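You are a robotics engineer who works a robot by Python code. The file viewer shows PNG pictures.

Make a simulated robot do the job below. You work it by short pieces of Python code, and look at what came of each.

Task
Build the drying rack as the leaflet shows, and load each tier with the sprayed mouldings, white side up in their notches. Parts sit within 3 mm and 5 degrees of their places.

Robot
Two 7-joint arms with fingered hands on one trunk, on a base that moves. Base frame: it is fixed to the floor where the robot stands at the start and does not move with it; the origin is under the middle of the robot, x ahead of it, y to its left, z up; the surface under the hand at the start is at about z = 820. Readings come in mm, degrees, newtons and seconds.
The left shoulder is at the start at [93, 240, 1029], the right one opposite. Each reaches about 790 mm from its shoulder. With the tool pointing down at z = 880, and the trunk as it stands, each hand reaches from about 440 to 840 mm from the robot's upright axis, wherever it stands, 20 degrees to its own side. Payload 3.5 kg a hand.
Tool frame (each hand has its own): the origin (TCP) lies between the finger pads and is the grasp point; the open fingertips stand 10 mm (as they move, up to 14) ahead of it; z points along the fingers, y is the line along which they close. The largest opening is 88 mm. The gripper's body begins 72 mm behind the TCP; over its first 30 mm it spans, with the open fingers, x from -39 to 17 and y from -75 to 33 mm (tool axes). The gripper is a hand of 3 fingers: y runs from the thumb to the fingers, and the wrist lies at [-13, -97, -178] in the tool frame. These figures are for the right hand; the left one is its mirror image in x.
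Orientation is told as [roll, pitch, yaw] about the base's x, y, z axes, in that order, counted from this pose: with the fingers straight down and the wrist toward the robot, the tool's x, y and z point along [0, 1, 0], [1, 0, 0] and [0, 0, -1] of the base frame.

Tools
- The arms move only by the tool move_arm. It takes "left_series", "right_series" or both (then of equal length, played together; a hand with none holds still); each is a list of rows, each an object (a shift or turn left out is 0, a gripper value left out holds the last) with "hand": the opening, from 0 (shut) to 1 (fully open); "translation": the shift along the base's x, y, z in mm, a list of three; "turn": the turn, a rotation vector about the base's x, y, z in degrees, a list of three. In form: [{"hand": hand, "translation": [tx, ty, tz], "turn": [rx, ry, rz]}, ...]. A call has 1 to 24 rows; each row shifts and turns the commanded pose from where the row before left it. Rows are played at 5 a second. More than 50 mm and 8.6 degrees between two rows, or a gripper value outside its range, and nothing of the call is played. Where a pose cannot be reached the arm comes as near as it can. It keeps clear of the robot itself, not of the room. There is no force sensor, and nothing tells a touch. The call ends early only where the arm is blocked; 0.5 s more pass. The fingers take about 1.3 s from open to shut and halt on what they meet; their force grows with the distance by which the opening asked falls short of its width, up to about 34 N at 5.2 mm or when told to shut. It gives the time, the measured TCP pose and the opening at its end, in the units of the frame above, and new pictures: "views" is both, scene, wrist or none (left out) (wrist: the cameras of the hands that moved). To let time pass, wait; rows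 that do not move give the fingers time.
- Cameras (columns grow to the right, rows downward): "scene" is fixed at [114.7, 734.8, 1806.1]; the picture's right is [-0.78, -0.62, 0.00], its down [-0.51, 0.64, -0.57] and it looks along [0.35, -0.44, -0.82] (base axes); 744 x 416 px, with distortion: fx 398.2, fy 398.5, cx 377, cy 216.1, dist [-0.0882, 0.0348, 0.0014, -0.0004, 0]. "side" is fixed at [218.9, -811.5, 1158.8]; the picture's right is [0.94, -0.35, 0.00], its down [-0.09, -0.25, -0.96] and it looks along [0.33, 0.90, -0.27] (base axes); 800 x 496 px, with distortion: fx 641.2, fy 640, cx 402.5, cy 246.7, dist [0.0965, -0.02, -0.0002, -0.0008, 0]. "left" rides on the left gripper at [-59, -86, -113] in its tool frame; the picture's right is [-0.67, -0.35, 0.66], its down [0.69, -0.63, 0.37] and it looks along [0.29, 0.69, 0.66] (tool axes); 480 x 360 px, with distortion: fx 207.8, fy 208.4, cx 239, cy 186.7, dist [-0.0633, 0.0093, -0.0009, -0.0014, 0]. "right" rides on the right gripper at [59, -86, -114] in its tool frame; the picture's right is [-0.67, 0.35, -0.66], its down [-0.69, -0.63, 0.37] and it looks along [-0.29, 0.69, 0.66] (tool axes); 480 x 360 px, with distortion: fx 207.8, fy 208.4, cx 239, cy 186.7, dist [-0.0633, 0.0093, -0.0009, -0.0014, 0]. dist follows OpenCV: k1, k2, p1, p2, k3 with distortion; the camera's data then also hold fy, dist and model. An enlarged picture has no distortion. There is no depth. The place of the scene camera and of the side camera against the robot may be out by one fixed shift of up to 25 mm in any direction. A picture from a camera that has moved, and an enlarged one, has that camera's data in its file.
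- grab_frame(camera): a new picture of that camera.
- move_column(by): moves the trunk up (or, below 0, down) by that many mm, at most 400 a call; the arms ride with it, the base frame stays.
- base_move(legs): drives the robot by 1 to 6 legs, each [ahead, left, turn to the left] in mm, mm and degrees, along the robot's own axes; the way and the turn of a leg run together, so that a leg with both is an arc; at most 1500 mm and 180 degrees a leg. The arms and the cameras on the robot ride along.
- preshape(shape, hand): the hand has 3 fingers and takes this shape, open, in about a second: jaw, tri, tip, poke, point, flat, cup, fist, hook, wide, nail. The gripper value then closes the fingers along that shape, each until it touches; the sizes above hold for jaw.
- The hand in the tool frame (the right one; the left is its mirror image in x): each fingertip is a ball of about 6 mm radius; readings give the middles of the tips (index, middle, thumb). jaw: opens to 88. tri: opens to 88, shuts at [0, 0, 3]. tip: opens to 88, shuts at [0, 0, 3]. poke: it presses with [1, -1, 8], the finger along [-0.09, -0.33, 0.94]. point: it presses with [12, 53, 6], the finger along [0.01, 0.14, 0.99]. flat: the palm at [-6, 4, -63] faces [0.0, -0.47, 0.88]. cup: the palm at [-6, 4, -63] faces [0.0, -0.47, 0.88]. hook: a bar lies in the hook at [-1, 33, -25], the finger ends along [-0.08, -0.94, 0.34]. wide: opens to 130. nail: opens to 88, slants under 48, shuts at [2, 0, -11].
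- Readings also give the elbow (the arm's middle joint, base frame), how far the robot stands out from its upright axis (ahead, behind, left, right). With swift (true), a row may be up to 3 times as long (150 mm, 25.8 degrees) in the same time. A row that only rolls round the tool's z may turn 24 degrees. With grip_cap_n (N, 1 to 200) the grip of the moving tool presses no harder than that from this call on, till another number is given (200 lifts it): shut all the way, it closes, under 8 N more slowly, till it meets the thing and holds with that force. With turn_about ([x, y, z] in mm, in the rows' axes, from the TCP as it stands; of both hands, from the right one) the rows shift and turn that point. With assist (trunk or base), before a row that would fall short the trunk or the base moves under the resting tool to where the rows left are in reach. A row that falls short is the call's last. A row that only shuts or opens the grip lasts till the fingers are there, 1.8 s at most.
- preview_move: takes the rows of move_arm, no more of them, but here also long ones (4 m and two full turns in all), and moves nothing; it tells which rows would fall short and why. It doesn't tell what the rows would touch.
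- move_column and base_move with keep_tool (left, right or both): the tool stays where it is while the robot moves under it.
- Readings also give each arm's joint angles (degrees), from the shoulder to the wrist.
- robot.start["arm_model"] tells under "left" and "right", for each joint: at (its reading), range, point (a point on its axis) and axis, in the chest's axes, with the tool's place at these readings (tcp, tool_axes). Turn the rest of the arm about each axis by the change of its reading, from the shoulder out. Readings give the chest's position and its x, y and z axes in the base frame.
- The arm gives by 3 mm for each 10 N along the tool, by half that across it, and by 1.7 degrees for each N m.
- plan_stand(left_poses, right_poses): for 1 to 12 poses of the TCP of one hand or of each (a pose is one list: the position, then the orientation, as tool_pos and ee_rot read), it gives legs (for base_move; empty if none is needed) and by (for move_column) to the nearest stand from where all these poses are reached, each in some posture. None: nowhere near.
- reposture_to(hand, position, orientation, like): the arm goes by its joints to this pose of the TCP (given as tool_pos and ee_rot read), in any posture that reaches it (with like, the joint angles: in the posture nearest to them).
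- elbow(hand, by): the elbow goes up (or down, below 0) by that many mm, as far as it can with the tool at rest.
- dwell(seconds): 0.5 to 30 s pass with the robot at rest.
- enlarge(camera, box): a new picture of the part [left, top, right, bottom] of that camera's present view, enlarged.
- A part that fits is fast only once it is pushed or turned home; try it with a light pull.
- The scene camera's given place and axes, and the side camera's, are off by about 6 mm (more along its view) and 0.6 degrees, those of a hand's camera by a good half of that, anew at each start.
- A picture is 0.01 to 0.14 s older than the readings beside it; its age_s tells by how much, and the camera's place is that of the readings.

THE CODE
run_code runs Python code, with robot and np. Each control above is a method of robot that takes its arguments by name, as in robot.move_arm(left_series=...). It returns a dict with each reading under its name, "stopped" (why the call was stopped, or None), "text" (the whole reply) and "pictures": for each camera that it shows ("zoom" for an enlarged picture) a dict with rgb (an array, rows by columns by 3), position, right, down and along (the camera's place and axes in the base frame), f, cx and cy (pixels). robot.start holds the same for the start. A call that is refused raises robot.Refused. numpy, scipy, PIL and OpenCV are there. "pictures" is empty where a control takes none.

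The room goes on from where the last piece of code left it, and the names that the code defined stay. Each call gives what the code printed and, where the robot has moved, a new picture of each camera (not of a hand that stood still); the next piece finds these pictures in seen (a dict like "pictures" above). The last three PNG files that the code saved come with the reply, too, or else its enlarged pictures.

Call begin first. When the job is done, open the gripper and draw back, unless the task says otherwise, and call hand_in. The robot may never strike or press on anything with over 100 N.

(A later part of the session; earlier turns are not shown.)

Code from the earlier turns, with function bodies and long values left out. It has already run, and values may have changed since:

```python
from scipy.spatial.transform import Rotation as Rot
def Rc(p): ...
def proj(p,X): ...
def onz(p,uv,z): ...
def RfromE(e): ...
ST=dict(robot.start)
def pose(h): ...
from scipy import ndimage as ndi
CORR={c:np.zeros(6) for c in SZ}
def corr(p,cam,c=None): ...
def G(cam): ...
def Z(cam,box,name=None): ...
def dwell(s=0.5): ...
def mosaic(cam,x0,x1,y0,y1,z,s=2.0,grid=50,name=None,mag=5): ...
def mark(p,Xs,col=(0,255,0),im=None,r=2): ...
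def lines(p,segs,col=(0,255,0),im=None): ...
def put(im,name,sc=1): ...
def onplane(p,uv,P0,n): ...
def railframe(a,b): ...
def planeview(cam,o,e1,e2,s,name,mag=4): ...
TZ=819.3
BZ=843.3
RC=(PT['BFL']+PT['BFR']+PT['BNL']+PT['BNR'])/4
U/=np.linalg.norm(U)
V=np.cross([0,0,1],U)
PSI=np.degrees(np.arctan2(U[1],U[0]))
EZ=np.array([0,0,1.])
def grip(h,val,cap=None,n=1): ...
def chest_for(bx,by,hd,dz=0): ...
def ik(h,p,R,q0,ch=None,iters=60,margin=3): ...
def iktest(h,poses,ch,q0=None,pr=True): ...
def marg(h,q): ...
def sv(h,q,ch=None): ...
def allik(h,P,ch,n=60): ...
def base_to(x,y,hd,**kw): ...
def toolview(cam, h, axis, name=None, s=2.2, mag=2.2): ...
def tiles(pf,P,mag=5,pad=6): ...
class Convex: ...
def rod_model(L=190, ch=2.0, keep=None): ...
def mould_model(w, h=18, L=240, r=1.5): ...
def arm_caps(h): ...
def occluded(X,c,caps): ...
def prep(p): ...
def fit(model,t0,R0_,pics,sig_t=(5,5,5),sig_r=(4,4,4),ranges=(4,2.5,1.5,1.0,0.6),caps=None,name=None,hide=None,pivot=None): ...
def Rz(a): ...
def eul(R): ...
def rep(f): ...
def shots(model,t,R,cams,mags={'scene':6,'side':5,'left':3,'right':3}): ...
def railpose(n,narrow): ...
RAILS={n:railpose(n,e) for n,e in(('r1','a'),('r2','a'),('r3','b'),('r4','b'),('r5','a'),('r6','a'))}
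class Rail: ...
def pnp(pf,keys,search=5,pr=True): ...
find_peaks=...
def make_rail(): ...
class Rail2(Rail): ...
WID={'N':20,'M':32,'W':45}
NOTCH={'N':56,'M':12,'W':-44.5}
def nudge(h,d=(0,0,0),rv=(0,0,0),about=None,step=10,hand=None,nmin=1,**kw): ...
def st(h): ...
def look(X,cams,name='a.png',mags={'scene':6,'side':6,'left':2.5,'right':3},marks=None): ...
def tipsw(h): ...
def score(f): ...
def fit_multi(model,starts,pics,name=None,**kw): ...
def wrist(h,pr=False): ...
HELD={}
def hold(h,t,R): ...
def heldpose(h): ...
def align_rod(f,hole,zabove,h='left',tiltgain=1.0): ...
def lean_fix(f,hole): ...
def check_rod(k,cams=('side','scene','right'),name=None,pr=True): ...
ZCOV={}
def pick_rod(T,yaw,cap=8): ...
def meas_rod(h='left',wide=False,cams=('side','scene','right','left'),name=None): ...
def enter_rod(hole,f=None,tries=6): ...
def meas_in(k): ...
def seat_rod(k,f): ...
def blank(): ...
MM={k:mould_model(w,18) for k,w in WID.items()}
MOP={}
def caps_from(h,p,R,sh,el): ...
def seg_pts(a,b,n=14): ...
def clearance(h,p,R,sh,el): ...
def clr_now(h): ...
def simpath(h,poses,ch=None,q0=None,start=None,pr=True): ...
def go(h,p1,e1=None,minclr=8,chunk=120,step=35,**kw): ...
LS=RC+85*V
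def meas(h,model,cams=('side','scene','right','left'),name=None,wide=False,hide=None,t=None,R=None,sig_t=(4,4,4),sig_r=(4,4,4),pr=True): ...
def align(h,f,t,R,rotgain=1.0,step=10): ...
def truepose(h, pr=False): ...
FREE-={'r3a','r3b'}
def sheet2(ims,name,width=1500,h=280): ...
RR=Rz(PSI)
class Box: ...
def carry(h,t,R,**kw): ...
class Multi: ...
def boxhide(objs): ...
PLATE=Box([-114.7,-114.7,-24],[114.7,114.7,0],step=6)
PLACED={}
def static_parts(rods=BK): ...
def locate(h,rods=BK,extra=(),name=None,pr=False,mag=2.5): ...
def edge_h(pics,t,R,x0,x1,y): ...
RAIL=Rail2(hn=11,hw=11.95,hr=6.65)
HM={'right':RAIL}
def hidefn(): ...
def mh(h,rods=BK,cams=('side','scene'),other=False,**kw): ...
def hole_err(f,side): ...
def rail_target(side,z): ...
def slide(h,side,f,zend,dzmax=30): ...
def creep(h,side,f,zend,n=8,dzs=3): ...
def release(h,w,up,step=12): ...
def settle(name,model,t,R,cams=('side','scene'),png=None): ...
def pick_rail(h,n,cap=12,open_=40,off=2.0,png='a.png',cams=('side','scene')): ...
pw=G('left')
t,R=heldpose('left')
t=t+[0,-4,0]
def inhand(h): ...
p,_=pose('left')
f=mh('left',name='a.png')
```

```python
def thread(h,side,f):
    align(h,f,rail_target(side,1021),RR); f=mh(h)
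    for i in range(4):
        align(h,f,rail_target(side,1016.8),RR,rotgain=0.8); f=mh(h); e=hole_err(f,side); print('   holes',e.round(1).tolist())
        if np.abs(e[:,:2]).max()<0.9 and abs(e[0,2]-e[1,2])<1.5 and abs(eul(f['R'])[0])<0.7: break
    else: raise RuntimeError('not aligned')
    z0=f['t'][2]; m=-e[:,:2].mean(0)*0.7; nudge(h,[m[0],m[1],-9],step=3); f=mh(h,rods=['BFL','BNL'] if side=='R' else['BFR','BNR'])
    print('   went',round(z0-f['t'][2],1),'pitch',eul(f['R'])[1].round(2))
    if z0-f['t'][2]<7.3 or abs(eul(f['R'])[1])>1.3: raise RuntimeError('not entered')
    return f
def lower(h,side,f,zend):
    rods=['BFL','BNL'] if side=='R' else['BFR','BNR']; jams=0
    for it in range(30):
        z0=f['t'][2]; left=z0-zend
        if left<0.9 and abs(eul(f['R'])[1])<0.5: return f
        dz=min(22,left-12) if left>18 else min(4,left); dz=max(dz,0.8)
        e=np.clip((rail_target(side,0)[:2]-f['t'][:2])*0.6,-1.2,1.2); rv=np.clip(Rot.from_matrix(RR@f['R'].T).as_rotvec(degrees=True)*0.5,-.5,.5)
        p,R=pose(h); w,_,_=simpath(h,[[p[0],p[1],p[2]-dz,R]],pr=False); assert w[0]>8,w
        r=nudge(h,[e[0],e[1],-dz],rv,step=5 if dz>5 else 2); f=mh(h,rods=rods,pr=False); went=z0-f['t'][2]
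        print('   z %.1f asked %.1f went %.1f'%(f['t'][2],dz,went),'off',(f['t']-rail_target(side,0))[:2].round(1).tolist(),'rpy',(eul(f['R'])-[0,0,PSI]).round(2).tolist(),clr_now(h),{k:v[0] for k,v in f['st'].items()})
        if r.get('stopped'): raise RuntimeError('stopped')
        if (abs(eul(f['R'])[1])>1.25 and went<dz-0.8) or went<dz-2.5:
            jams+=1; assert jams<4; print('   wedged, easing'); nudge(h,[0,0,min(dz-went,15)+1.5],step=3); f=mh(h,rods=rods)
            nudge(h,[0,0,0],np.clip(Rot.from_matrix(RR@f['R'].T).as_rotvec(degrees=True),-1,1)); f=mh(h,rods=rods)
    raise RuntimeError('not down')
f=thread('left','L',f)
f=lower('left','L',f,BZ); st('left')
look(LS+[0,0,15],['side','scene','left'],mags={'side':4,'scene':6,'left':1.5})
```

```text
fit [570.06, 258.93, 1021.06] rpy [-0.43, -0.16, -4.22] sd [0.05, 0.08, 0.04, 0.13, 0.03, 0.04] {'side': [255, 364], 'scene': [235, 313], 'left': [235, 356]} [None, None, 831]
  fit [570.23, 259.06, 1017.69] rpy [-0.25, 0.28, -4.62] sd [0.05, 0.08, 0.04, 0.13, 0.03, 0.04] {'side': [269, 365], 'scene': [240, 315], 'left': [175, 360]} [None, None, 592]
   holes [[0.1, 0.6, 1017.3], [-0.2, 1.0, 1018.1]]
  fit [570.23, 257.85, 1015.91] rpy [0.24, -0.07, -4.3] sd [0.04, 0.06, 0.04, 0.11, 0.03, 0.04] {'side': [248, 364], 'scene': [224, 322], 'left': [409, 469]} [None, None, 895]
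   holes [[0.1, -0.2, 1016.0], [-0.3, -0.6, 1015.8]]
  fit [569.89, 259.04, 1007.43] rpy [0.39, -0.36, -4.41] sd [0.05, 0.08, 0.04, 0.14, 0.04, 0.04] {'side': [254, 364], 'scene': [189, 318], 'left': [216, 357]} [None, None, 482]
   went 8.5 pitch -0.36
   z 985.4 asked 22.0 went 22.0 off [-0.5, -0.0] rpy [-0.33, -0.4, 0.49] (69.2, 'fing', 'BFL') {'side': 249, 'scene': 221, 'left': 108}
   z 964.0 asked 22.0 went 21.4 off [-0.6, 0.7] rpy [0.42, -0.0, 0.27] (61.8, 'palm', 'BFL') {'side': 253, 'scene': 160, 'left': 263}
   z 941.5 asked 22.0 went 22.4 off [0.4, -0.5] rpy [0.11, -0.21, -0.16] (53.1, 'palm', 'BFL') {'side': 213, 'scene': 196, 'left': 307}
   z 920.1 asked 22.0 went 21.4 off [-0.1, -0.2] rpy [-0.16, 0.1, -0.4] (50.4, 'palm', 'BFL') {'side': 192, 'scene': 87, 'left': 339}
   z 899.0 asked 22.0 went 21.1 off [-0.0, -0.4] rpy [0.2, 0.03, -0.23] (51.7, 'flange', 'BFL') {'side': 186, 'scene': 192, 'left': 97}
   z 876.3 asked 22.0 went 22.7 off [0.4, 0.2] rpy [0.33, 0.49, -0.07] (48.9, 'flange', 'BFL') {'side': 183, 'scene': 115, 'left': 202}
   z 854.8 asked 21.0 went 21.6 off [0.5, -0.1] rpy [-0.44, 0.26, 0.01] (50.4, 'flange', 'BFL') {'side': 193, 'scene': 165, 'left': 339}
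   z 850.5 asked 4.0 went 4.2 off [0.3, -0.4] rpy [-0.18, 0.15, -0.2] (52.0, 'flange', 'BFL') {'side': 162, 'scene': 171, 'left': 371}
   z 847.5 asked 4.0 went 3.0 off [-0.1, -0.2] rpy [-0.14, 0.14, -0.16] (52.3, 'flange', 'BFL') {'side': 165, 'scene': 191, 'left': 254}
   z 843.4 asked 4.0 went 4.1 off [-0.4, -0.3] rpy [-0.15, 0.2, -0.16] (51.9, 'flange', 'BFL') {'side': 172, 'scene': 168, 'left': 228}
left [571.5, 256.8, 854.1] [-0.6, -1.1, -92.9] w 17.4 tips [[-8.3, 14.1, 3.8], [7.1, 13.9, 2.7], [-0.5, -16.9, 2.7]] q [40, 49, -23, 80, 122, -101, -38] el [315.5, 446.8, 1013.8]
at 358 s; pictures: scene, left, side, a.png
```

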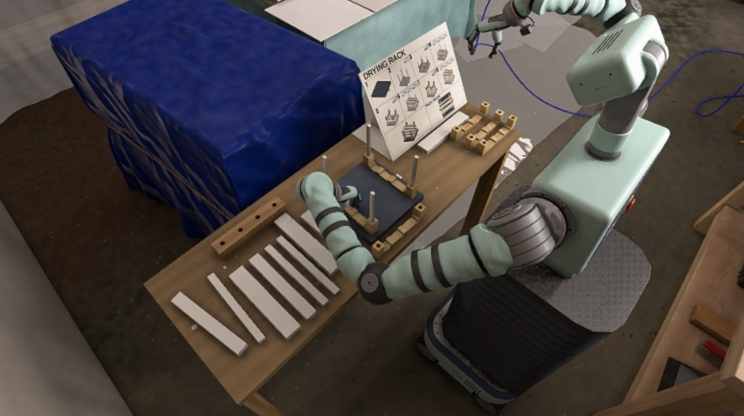

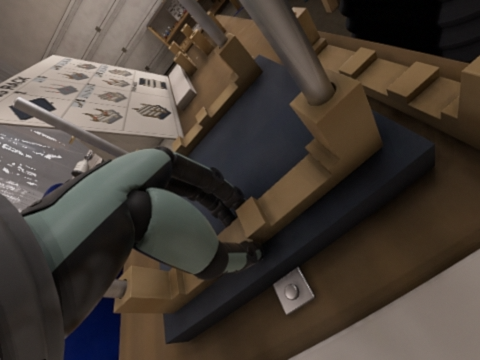

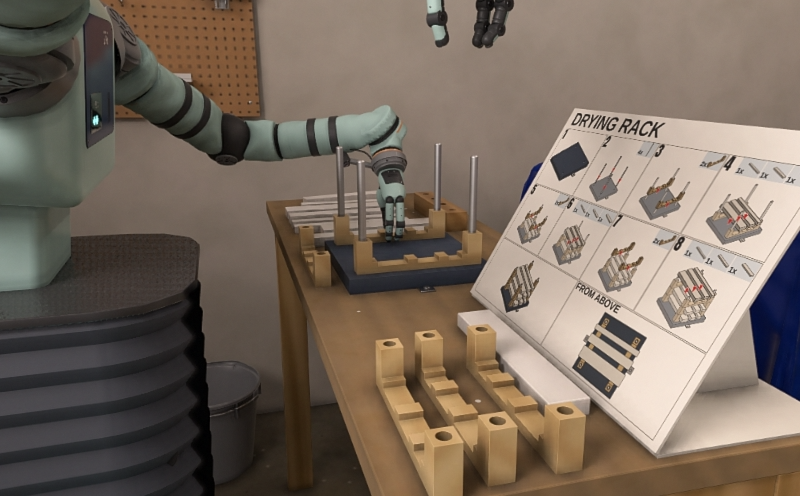

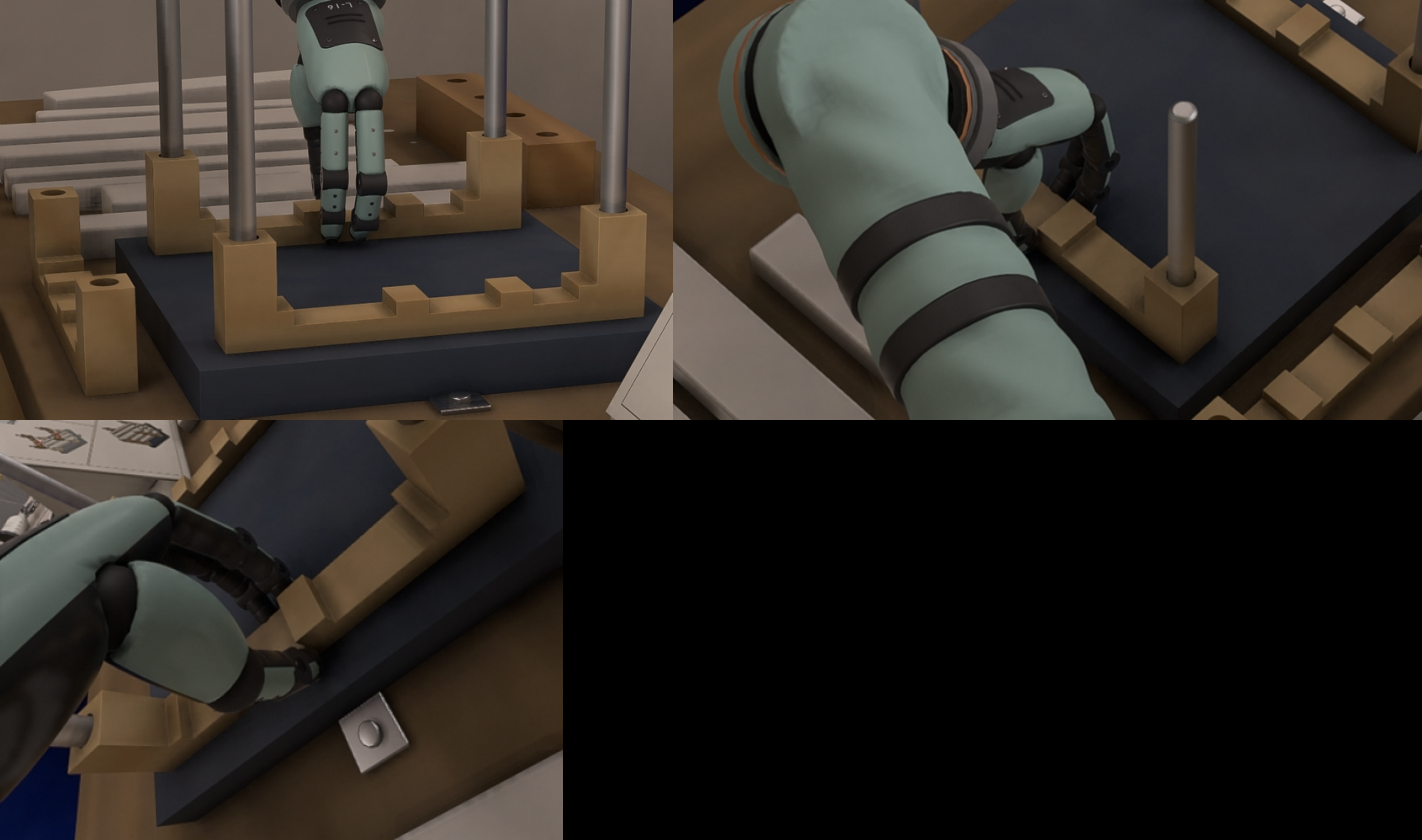

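```python
release('left',38,1075)
go('left',[520,470,1100],[0,0,-70])
settle('L1',RAIL,rail_target('L',BZ),RR,cams=('side','scene',locate('left'))); ZCOV['BFL']=ZCOV['BNL']=BZ+50
settle('R1',RAIL,rail_target('R',BZ),RR,cams=('side','scene',locate('left')))
def mtarget(kind,tier): return RC+U*NOTCH[kind]+EZ*(11+50*(tier-1))
for b in((50,30,-4.5),(50,-60,-4.5),(50,-140,-4.5),(80,-60,-20)):
  for dz in(0,80):
    ch=chest_for(*b,dz=dz); print(b,dz)
    P=[[560,200,1060,0,0,-4.5]]
    for k in'WMN':
        t=mtarget(k,1)+V*12; P+=[[t[0],t[1],1050,0,0,-4.5],[t[0],t[1],869,0,0,-4.5],[t[0],t[1],1050,0,0,-4.5]]
    q=None
    w,e,q=simpath('left',P[:1],ch,pr=False)
    for i in range(3):
        w,e,_=simpath('left',P[1+3*i:2+3*i],ch,q0=q,pr=False); simpath('left',P[2+3*i:3+3*i],ch,q0=_)
blank()
```

```text
left at [572.0, 257.3, 1075.5] [-0.6, -1.0, -93.0] clr (109.6, 'fing', 'BFL') el [351, 473, 1137] q [62, 65, -27, 86, 149, -115, -14]
left at [521.1, 467.5, 1099.8] [0.1, 0.0, -69.8] clr (191.6, 'fing', 'BNL') el [221, 551, 1191] q [31, 91, -5, 80, 159, -111, -25]
  fit [569.81, 258.02, 843.23] rpy [0.11, 0.08, -4.46] sd [0.05, 0.06, 0.05, 0.11, 0.04, 0.04] {'side': [202, 331], 'scene': [421, 588], 'left': [241, 355]} [None, None, 828]
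L1 error (fwd,left,up) [-0.48, -0.4, -0.07] deg [0.12, 0.07, -0.0]
  fit [557.73, 89.52, 843.29] rpy [0.01, 0.01, -4.5] sd [0.05, 0.06, 0.04, 0.12, 0.04, 0.04] {'side': [334, 527], 'scene': [299, 348], 'left': [280, 343]} [None, None, 924]
R1 error (fwd,left,up) [0.57, 0.67, -0.01] deg [0.01, 0.01, -0.04]
(50, 30, -4.5) 0
   [520, 189, 869] -4 err 0 marg 14 clr 20 wrist BNL [48, 60, -57, 123, 57, -90, 100] el [315, 474, 1067]
   [577, 185, 869] -4 err 0 marg 28 clr 7 fore BNL [51, 55, -55, 110, 59, -85, 91] el [335, 452, 1062]
   [620, 181, 869] -4 err 0 marg 39 clr -3 fore BNL [54, 51, -54, 99, 60, -81, 83] el [351, 430, 1060]
(50, 30, -4.5) 80
   [520, 189, 869] -4 err 0 marg 16 clr 20 wrist BNL [38, 53, -57, 113, 43, -81, 94] el [292, 460, 1093]
   [577, 185, 869] -4 err 0 marg 29 clr 11 cam BNR [43, 48, -55, 101, 46, -76, 85] el [315, 435, 1092]
   [620, 181, 869] -4 err 0 marg 40 clr 6 fore BNL [47, 44, -54, 90, 47, -72, 78] el [335, 412, 1094]
(50, -60, -4.5) 0
   [520, 189, 869] -4 err 0 marg 15 clr 20 wrist BNL [33, 72, -43, 123, 57, -76, 84] el [251, 435, 1085]
   [577, 185, 869] -4 err 0 marg 27 clr 11 cam BNR [39, 65, -43, 111, 60, -75, 76] el [282, 411, 1069]
   [620, 181, 869] -4 err 0 marg 38 clr 2 fore BNL [44, 60, -43, 100, 62, -74, 69] el [307, 388, 1062]
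(50, -60, -4.5) 80
   [520, 189, 869] -4 err 0 marg 16 clr 20 wrist BNL [25, 62, -44, 114, 44, -69, 79] el [236, 417, 1109]
   [577, 185, 869] -4 err 0 marg 28 clr 11 cam BNR [33, 57, -44, 102, 48, -66, 71] el [270, 392, 1101]
   [620, 181, 869] -4 err 0 marg 39 clr 11 fore BNL [39, 52, -44, 91, 51, -64, 64] el [297, 369, 1098]
(50, -140, -4.5) 0
   [520, 189, 869] -4 err 0 marg 20 clr 20 wrist BNL [20, 81, -31, 118, 60, -61, 68] el [204, 381, 1113]
   [577, 185, 869] -4 err 0 marg 32 clr 11 cam BNR [29, 72, -33, 106, 65, -64, 60] el [241, 359, 1083]
   [620, 181, 869] -4 err 0 marg 42 clr 11 fore BNL [36, 66, -34, 96, 67, -66, 54] el [272, 337, 1069]
(50, -140, -4.5) 80
   [520, 189, 869] -4 err 0 marg 21 clr 20 wrist BNL [15, 68, -32, 109, 49, -56, 63] el [196, 363, 1129]
   [577, 185, 869] -4 err 0 marg 33 clr 11 cam BNR [25, 62, -35, 98, 54, -57, 55] el [236, 339, 1113]
   [620, 181, 869] -4 err 0 marg 43 clr 20 fore BNL [32, 58, -36, 87, 57, -56, 49] el [268, 316, 1105]
(80, -60, -20) 0
   [520, 189, 869] -4 err 2 marg 3 clr 20 wrist BNL [-63, 121, 25, 134, 28, -53, 131] el [366, 381, 1270]
   [577, 185, 869] -4 err 0 marg 4 clr 11 cam BNR [-62, 129, 26, 123, 31, -43, 130] el [396, 347, 1282]
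   [620, 181, 869] -4 err 0 marg 3 clr 34 cam BNR [-63, 136, 27, 114, 33, -35, 129] el [416, 320, 1285]
(80, -60, -20) 80
   [520, 189, 869] -4 err 40 marg 3 clr 20 wrist BNL [-63, 144, 8, 127, 3, -45, 169] el [434, 290, 1366]
   [577, 185, 869] -4 err 46 marg 3 clr 11 cam BNR [-63, 144, 13, 118, 7, -36, 161] el [434, 288, 1367]
   [620, 181, 869] -4 err 57 marg 3 clr 34 cam BNR [-63, 144, 15, 112, 9, -29, 155] el [435, 287, 1367]
at 367 s; pictures: scene, left, side, a.png
```

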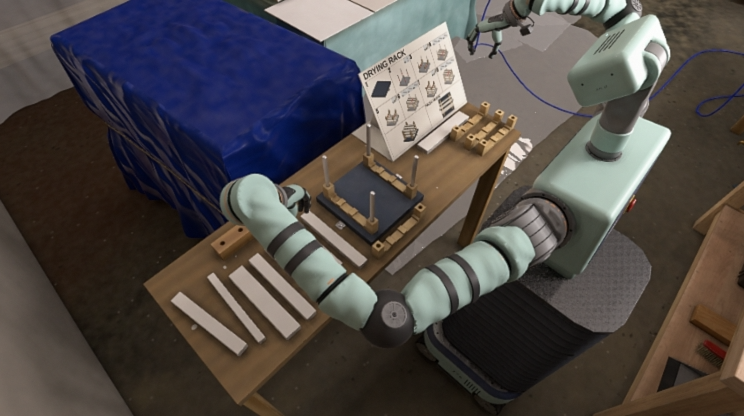

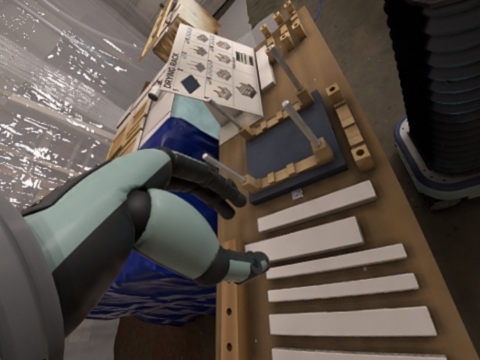

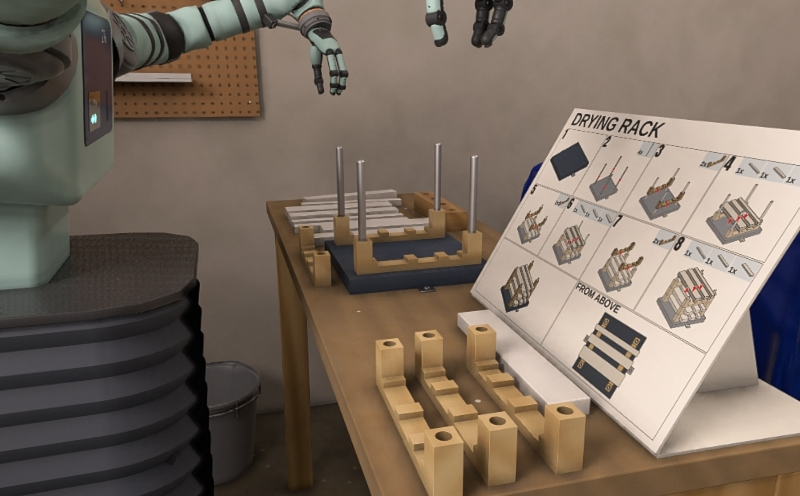

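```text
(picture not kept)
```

```python
ps=G('scene');pd=G('side')
print('wall',onz(ps,[[0,200],[60,305],[128,414],[0,127],[50,88]],0).round(),onz(pd,[[335,404],[262,410]],0).round())
for n in MOP: t,R=MOP[n]; print(n,'s %.1f t %.1f yaw %.1f'%(t@U,t@V,eul(R)[2]))
for b in((100,200,-4.5),(105,280,-4.5),(110,350,-4.5),(90,330,-15)):
    ch=chest_for(*b); print(b); q0=[60,70,-28,90,140,-105,-15]
    for n in('M1','N1','W2','N3','M3'):
        t,R=MOP[n]; y=eul(R)[2]-90
        q,e,_=ik('left',np.array([t[0],t[1],1000.]),RfromE([0,0,y]),q0,ch); simpath('left',[[t[0],t[1],834,0,0,y]],ch,q0=q)
```

```text
wall [[2632. 1051.    0.]
 [1722. 1135.    0.]
 [1034. 1188.    0.]
 [3290.  789.    0.]
 [3442.  376.    0.]] [[ 685. 1194.    0.]
 [ 442. 1246.    0.]]
M1 s 527.6 t 391.0 yaw -4.4
W1 s 565.6 t 451.3 yaw -4.6
N1 s 519.0 t 496.4 yaw -4.5
N2 s 519.0 t 537.3 yaw -4.5
M2 s 519.0 t 584.4 yaw -4.5
W2 s 519.1 t 643.6 yaw -4.4
N3 s 558.1 t 703.8 yaw -7.3
M3 s 573.3 t 776.4 yaw 5.2
W3 s 566.7 t -172.9 yaw 85.6
(100, 200, -4.5)
   [556, 349, 834] -94 err 0 marg 36 clr 64 fing BNL [37, 48, -33, 96, 112, -87, -31] el [346, 616, 1003]
   [556, 455, 834] -94 err 0 marg 24 clr 103 fore table [30, 57, -25, 91, 123, -92, -43] el [311, 659, 1022]
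   [568, 601, 834] -94 err 0 marg 10 clr 103 fore table [29, 63, -19, 68, 137, -106, -62] el [303, 679, 1049]
   [611, 658, 834] -97 err 0 marg 6 clr 103 fore table [50, 55, -23, 28, 136, -123, -76] el [385, 627, 1072]
   [632, 729, 834] -84 err 150 marg 3 clr 103 fore table [62, 58, 44, 15, 57, -115, -92] el [390, 644, 1136]
(105, 280, -4.5)
   [556, 349, 834] -94 err 0 marg 39 clr 64 fing BNL [43, 40, -40, 96, 104, -83, -22] el [380, 653, 994]
   [556, 455, 834] -94 err 0 marg 33 clr 99 fore table [34, 51, -31, 97, 114, -88, -33] el [338, 711, 1006]
   [568, 601, 834] -94 err 0 marg 17 clr 103 fore table [28, 60, -21, 83, 130, -98, -52] el [307, 752, 1035]
   [611, 658, 834] -97 err 0 marg 11 clr 103 fore table [39, 57, -23, 58, 135, -111, -62] el [352, 728, 1047]
   [632, 729, 834] -84 err 0 marg 14 clr 103 fore table [47, 57, -23, 35, 135, -110, -69] el [376, 719, 1066]
(110, 350, -4.5)
   [556, 349, 834] -94 err 0 marg 42 clr 64 fing BNL [49, 32, -46, 93, 97, -80, -16] el [408, 676, 992]
   [556, 455, 834] -94 err 0 marg 36 clr 88 upper table [39, 44, -37, 98, 107, -84, -25] el [368, 747, 996]
   [568, 601, 834] -94 err 0 marg 24 clr 103 fore table [30, 56, -25, 91, 122, -92, -43] el [323, 807, 1021]
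   [611, 658, 834] -97 err 0 marg 17 clr 103 fore table [37, 55, -25, 71, 130, -103, -54] el [352, 793, 1033]
   [632, 729, 834] -84 err 0 marg 18 clr 103 fore table [38, 57, -22, 59, 131, -101, -57] el [352, 802, 1046]
(90, 330, -15)
   [556, 349, 834] -94 err 0 marg 34 clr 64 fing BNL [39, 46, -38, 101, 99, -77, -16] el [414, 681, 1000]
   [556, 455, 834] -94 err 0 marg 31 clr 103 fore table [27, 57, -27, 104, 110, -79, -29] el [369, 749, 1016]
   [568, 601, 834] -94 err 0 marg 18 clr 103 fore table [13, 68, -15, 93, 128, -85, -51] el [323, 801, 1054]
   [611, 658, 834] -97 err 0 marg 11 clr 103 fore table [22, 66, -16, 73, 136, -99, -60] el [354, 784, 1054]
   [632, 729, 834] -84 err 0 marg 11 clr 103 fore table [23, 68, -14, 58, 138, -98, -63] el [356, 787, 1064]
at 367 s; pictures: none, as the robot has not moved
```

```python
def Gt(h):
    pf=G(h); raw=pf['raw']; p,R=pose(h); want=p+R@np.array([59*(1 if h=='right' else -1),-86,-113.5]); Rr=Rot.from_matrix(Rc(raw)).as_matrix()
    c=CORR[h].copy(); c[3:]+=Rr@(want-raw['position']); q=corr(raw,h,c); q['c']=c; return q
def inhand(h,name=None):
    f=meas(h,HM[h],cams=(Gt(h),),wide=True,name=name,sig_t=(2,2,2)); print('  in hand',HELD[h][0].round(1),'tips in part frame',((tipsw(h)-f['t'])@f['R']).round(1).tolist()); return f
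def hover_mould(h,n,offx=0,yawoff=-90,extra=9,offy=1.0,zc=1000):
    t,R=MOP[n]; w=WID[n[0]]; Rt=RfromE([0,0,eul(R)[2]+yawoff]); tg=t+Rt[:,0]*offx+Rt[:,1]*offy
    go(h,[tg[0],tg[1],max(zc,min(pose(h)[0][2],1080))],Rt,hand=(w+extra)/88); go(h,[tg[0],tg[1],TZ+42],Rt); dwell(0.5)
    others=[(MM[k[0]],)+MOP[k] for k in MOP if k!=n]
    f=meas(None,MM[n[0]],cams=(Gt(h),),t=t,R=R,sig_t=(1.5,1.5,1),sig_r=(.2,.2,.6),hide=boxhide(others),name='a.png')
    p,Ra=pose(h); pt,_=truepose(h); print('  seen minus map',(f['t']-t).round(1),'pnp minus reading',(pt-p).round(1))
    return dict(n=n,t=t,R=R,f=f,tg=tg,Rt=Rt)
base_to(90,300,-4.5)
H=hover_mould('left','W2'); st('left')
look(H['t']+[0,0,20],['side','scene','left'],'b.png',marks=tipsw('left'),mags={'side':6,'scene':6,'left':2.5})
```

```text
base [84.3, 301.8, -5.1] L [556.1, 740.7, 1100.3] R [517.7, 60.9, 1170.3]
left at [568.1, 599.1, 1079.0] [-0.1, 0.1, -94.1] clr (247.3, 'upper', 'table') el [335, 789, 1153] q [52, 76, -20, 90, 157, -117, -20]
left at [566.3, 601.7, 862.3] [0.1, 0.1, -94.7] clr (123.3, 'fore', 'table') el [304, 765, 1026] q [29, 57, -16, 86, 128, -104, -43]
  fit [568.85, 604.26, 821.83] rpy [-0.09, 0.17, -4.54] sd [0.17, 0.09, 0.15, 0.19, 0.12, 0.07] {'left': [188, 197]} [None]
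  seen minus map [1.3 2.9 2.5] pnp minus reading [0. 0. 0.]
left [566.2, 601.7, 862.5] [0.1, 0.2, -94.7] w 54.1 tips [[-6.7, 33.6, 4.0], [6.5, 32.2, 3.2], [-0.3, -33.0, 2.5]] q [29, 57, -16, 86, 128, -104, -43] el [304.0, 764.9, 1026.0]
at 375 s; pictures: scene, right, left, side, a.png, b.png
```

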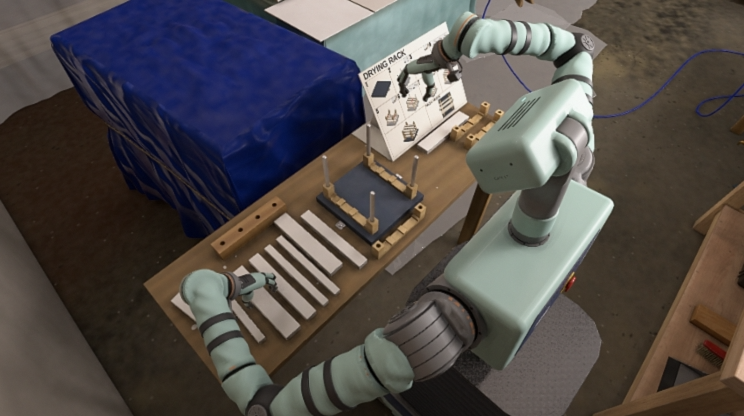

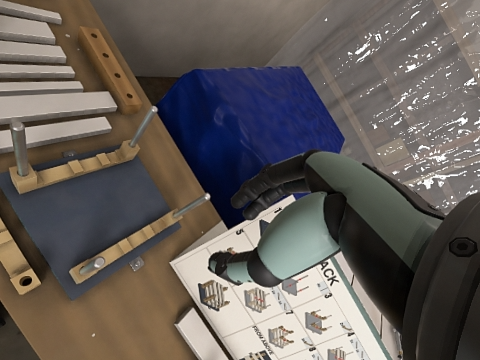

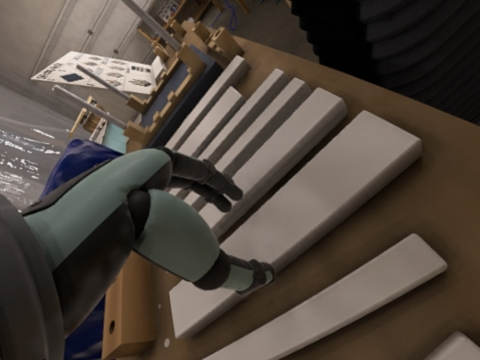

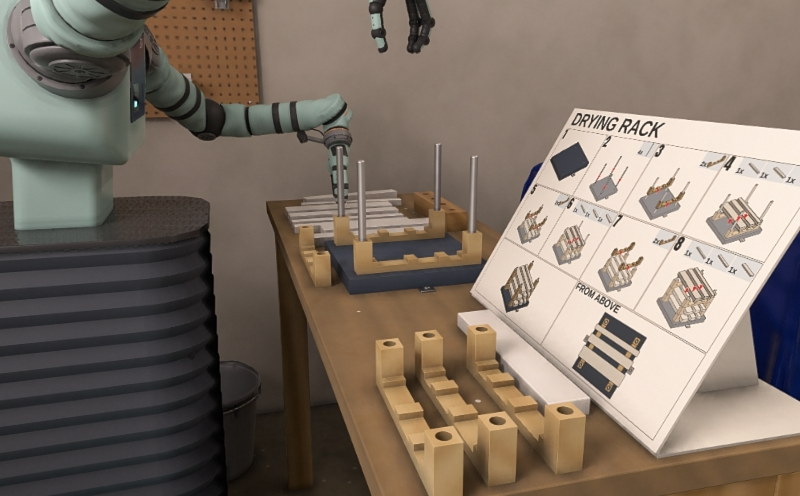

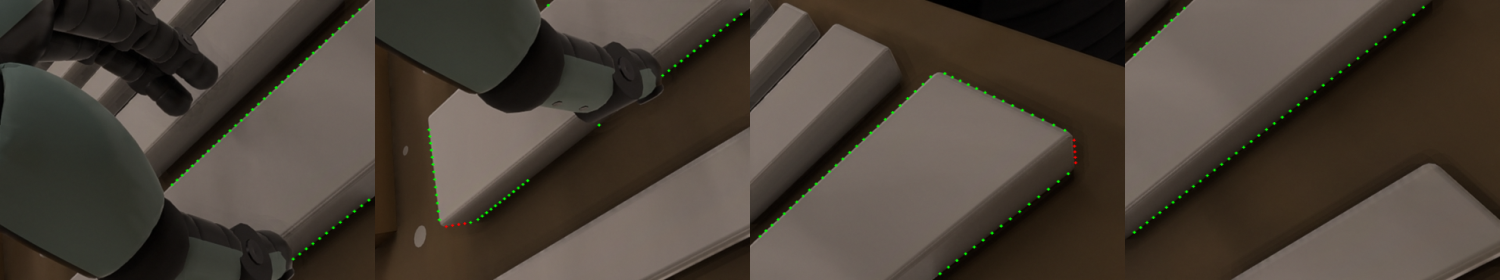

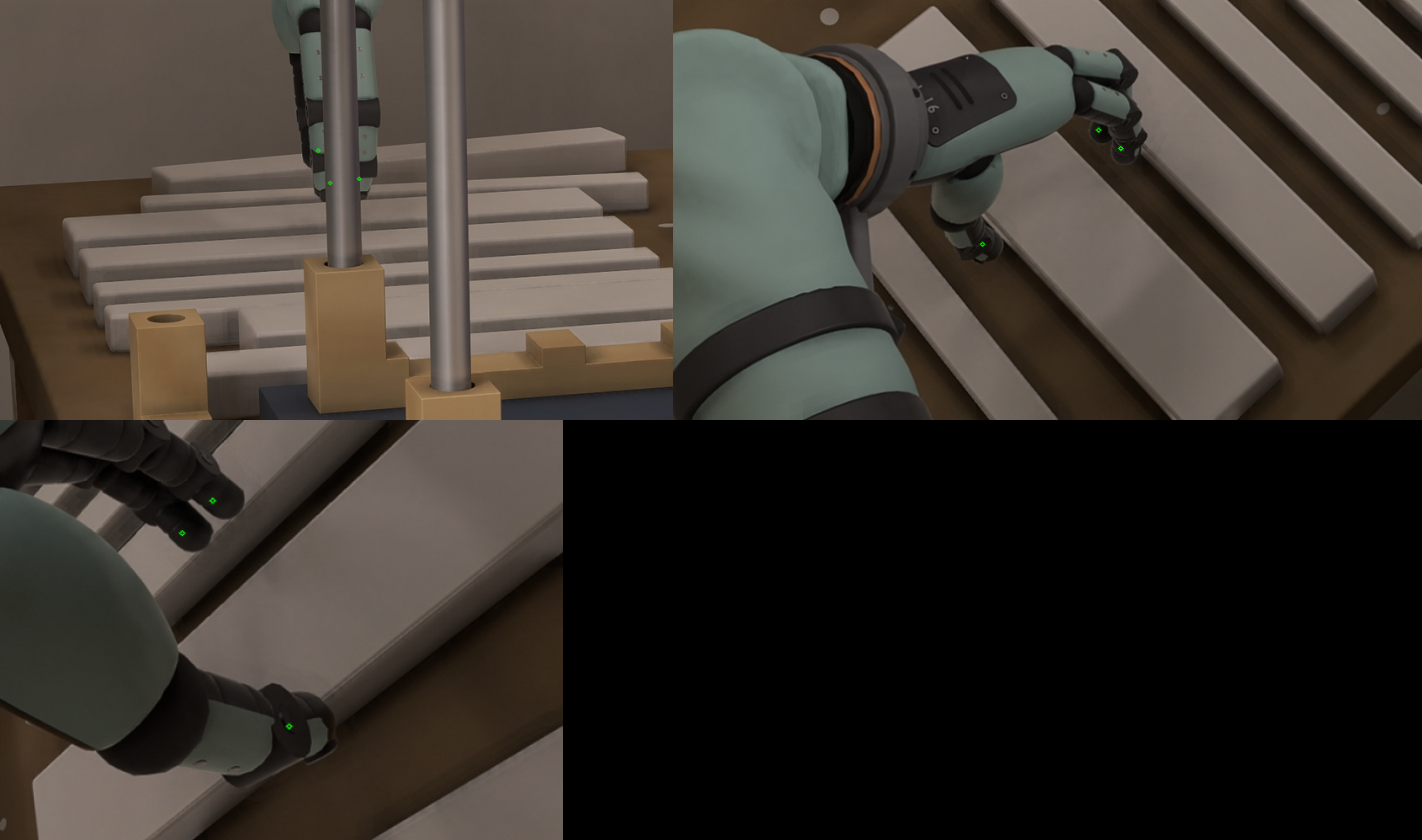

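```python
pw=Gt('left'); t,R=MOP['W2']; pics=shots(MM['W'],t,R,[pw]); pics2=shots(MM['W'],t,R,['scene'])
for h_,r_,L in((18,1.5,240),(19,1.5,240),(20,1.5,240),(21,1.5,240),(20,2,240),(20,2.5,240),(20,1,240),(20,2,241)):
    m=mould_model(45,h_,L,r_); f=fit(m,t,R,pics,sig_t=(3,3,3),sig_r=(.1,.1,.6)); f2=fit(m,t,R,pics2,sig_t=(3,3,.01),sig_r=(.01,.01,.6))
    print(h_,r_,L,(f['t']-t).round(1),f['st'],'| scene',(f2['t']-t).round(1),f2['st'])
t3,R3=MOP['W3']; pics3=shots(MM['W'],t3,R3,['side','scene'])
for h_ in(18,19,20,21):
    m=mould_model(45,h_,240,2); f=fit(m,t3,R3,pics3,sig_t=(3,3,.01),sig_r=(.01,.01,.6),hide=boxhide([(RAIL,)+RAILS[k] for k in('r4','r5','r6')]),name='a.png' if h_==20 else None); print(h_,(f['t']-t3).round(1),f['st'])
```

```text
18 1.5 240 [1.2 2.9 2.5] {'left': [204, 213]} | scene [ 0.1  0.  -0. ] {'scene': [182, 193]}
19 1.5 240 [1.  2.4 1. ] {'left': [213, 216]} | scene [ 0.2  0.1 -0. ] {'scene': [175, 193]}
20 1.5 240 [ 0.4  1.6 -1.2] {'left': [198, 216]} | scene [ 0.2  0.2 -0. ] {'scene': [172, 194]}
21 1.5 240 [-0.1  0.9 -3.2] {'left': [194, 218]} | scene [ 0.2  0.4 -0. ] {'scene': [140, 196]}
20 2 240 [ 0.7  2.2 -0.1] {'left': [199, 216]} | scene [ 0.   0.2 -0. ] {'scene': [181, 198]}
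20 2.5 240 [1.  2.7 0.9] {'left': [213, 224]} | scene [-0.1  0.2  0. ] {'scene': [186, 206]}
20 1 240 [ 0.1  1.  -2.3] {'left': [199, 215]} | scene [ 0.4  0.3 -0. ] {'scene': [143, 194]}
20 2 241 [ 1.3  2.1 -0. ] {'left': [213, 221]} | scene [ 0.5  0.2 -0. ] {'scene': [180, 200]}
18 [ 0.5 -0.4  0. ] {'side': [197, 279], 'scene': [73, 179]}
19 [-0.3  0.8 -0. ] {'side': [268, 277], 'scene': [156, 181]}
20 [-1.6 -1.3 -0. ] {'side': [222, 244], 'scene': [2, 170]}
21 [-2.1  0.4 -0. ] {'side': [136, 243], 'scene': [27, 169]}
at 375 s; pictures: a.png
```

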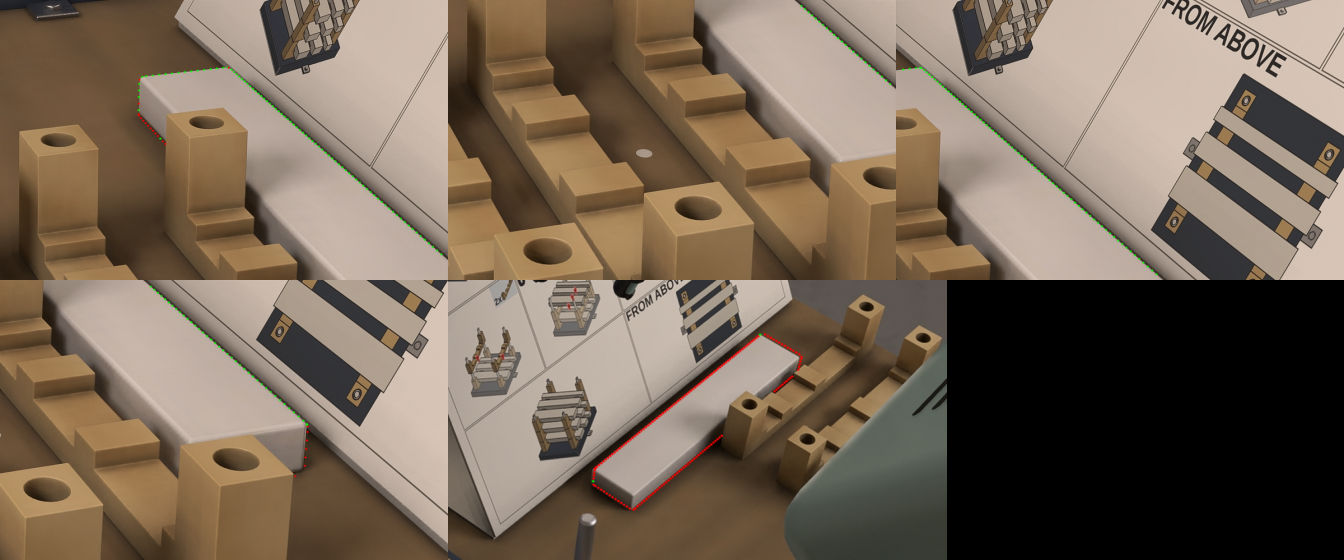

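```python
pd=G('side'); 
zs=Z('side',[280,185,345,235],'a.png'); zs2=Z('side',[375,180,445,240],'b.png')
for n in('M1','N1','N2','M2','N3','M3','W2'):
    t,R=MOP[n]; w=WID[n[0]]; out=[]
    # height of the far top edge (away from the side camera) along the length
    for pz in tiles(pd,MM[n[0]].pts()@R.T+t,6):
        hs=np.arange(12,24,0.05); xs=np.linspace(-110,110,60); P=np.array([[x,w/2-0.8,z] for z in hs for x in xs])@R.T+t; uv=proj(pz,P)
        v=ndi.map_coordinates(pz['rgb'].mean(2),[uv[:,1],uv[:,0]],order=1,cval=np.nan).reshape(len(hs),-1); g=np.nanmedian(ndi.gaussian_filter1d(v,3,order=1,axis=0),axis=1); k=np.argsort(-abs(g))[0]
        pk,_=find_peaks(abs(np.nan_to_num(g)),height=0.3*abs(g[k])); out.append([(float(hs[i].round(1)),float(g[i].round(1))) for i in pk])
    print(n,out)
```

```text
M1 [[(19.0, -5.7), (23.3, 2.1), (23.4, 2.1)], [(19.0, -5.2), (23.3, 2.2)]]
N1 [[(15.9, -5.0), (19.8, 1.5)], [(15.9, -5.2)]]
N2 [[(15.9, -5.4)], [(15.9, -5.5)]]
M2 [[(18.8, -4.5)], [(18.9, -4.5)]]
N3 [[(15.9, -4.2)]]
M3 [[(18.9, -3.4)]]
W2 [[(18.9, -3.9)], [(18.9, -3.8)]]
at 375 s; pictures: a.png, b.png
```

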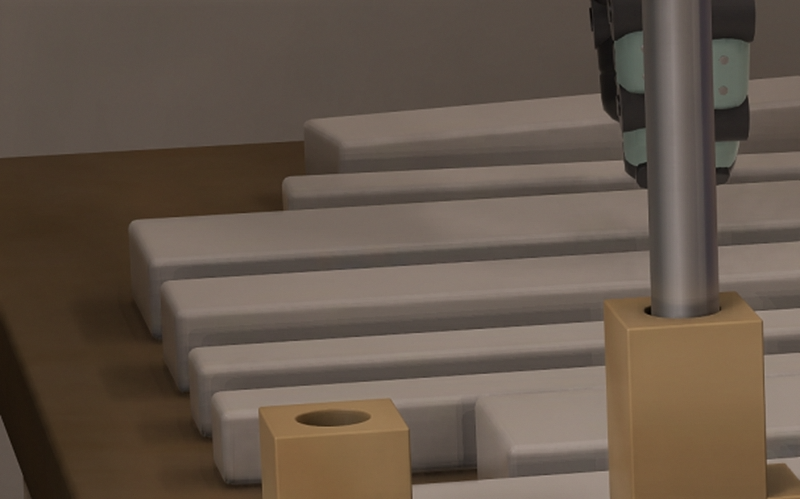

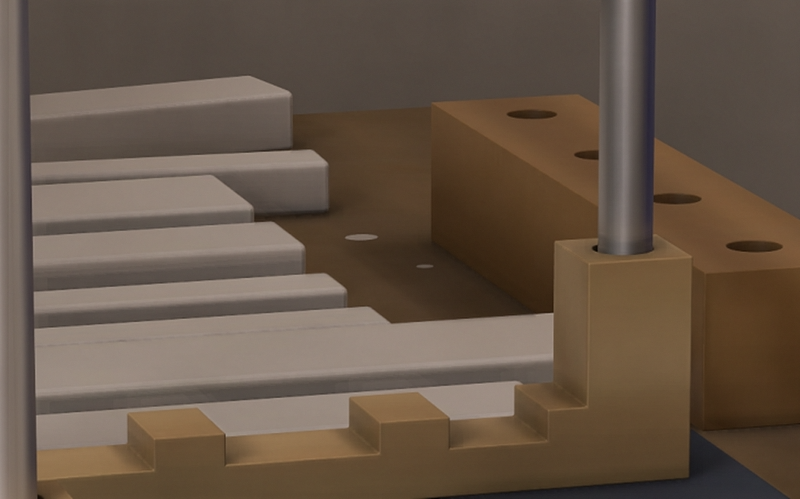

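```python
HGT={'N':16,'M':19,'W':19}; MM={k:mould_model(WID[k],HGT[k],240,1.8) for k in WID}
def reloc(names,cams=('scene','side')):
    for n in names:
        t,R=MOP[n]; m=MM[n[0]]; others=[(MM[k[0]],)+MOP[k] for k in MOP if k!=n]+list(PLACED.values())+[(PLATE,RC,RR)]+[(RAIL,)+RAILS[k] for k in RAILS if k+'a' in FREE]
        f=fit(m,t,R,shots(m,t,R,cams),sig_t=(3,3,.01),sig_r=(.01,.01,2),hide=boxhide(others)); print(n,(f['t']-t).round(1),round(eul(f['R'])[2],2),f['st'])
        if score(f)>120: MOP[n]=(f['t'],f['R'])
reloc(list(MOP))
def take_mould(h,H,cap=12,depth=6.5,offx=None,offy=1.0):
    n=H['n']; t,R=MOP[n]; k=n[0]; others=[(MM[j[0]],)+MOP[j] for j in MOP if j!=n]
    f=meas(None,MM[k],cams=(Gt(h),),t=t,R=R,sig_t=(1.5,1.5,0.8),sig_r=(.2,.2,.6),hide=boxhide(others)); d=np.clip(f['t']-t,-3.5,3.5)*np.array([0.8,0.8,0.5]); print('  seen minus map',(f['t']-t).round(1))
    p,Ra=pose(h); tg=H['tg']+d; tg[2]=TZ+d[2]+HGT[k]-depth+3; rv=Rot.from_matrix(H['Rt']@Ra.T).as_rotvec(degrees=True)
    nudge(h,[tg[0]-p[0],tg[1]-p[1],-6],rv*0.7); nudge(h,[0,0,tg[2]-p[2]+6],step=5); st(h)
    look(t+[0,0,15],['scene',h],'b.png',mags={'scene':8,h:3})
    grip(h,0,cap=cap); dwell(0.5); st(h); assert WID[k]-9<ST[h+'_gripper_width']<WID[k]+2
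    hold(h,t+d,R); HM[h]=MM[k]; H['was']=MOP.pop(n); nudge(h,[0,0,50],step=7); return inhand(h,'a.png')
f=take_mould('left',H)
```

```text
M1 [-0.1  0.5  0. ] -4.33 {'scene': [285, 297], 'side': [60, 71]}
W1 [ 2.6 -0.  -0. ] -4.71 {'scene': [269, 296], 'side': [29, 73]}
N1 [-0.2  0.   0. ] -4.48 {'scene': [264, 279], 'side': [58, 98]}
N2 [-0.2  0.2  0. ] -4.44 {'scene': [250, 274], 'side': [70, 95]}
M2 [-0.2 -0.1  0. ] -4.48 {'scene': [202, 222], 'side': [82, 115]}
W2 [-0.3  0.2  0. ] -4.48 {'scene': [170, 199], 'side': [85, 119]}
N3 [ 1.5 -0.3  0. ] -7.31 {'scene': [67, 80], 'side': [59, 97]}
M3 [-0.6  0.2  0. ] 5.11 {'scene': [59, 59], 'side': [62, 93]}
W3 [-0.4  0.9 -0. ] 85.49 {'scene': [124, 175], 'side': [228, 244]}
  fit [568.6, 604.0, 820.75] rpy [-0.02, -0.02, -4.47] sd [0.16, 0.09, 0.14, 0.19, 0.11, 0.07] {'left': [197, 202]} [None]
  seen minus map [1.4 2.5 1.5]
left [569.6, 602.9, 836.7] [0.2, -0.6, -94.5] w 55.1 tips [[-6.7, 33.6, 4.0], [6.5, 32.2, 3.2], [-0.3, -33.0, 2.5]] q [29, 54, -16, 82, 126, -103, -47] el [306.5, 755.4, 1014.9]
left [568.9, 601.6, 834.3] [0.1, -0.2, -94.7] w 39.5 tips [[-7.3, 24.1, 2.9], [6.7, 24.9, 2.8], [-0.1, -27.2, 2.8]] q [29, 54, -16, 82, 126, -103, -47] el [304.6, 752.4, 1016.5]
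  fit [569.58, 605.31, 869.81] rpy [0.19, -0.07, -4.04] sd [0.24, 0.14, 0.17, 0.43, 0.13, 0.09] {'left': [196, 238]} [None]
  in hand [-1.  -2.2 14.9] tips in part frame [[-6.6, -26.1, 12.1], [7.4, -27.1, 12.2], [1.2, 25.1, 12.0]]
at 381 s; pictures: scene, left, side, b.png, a.png
```

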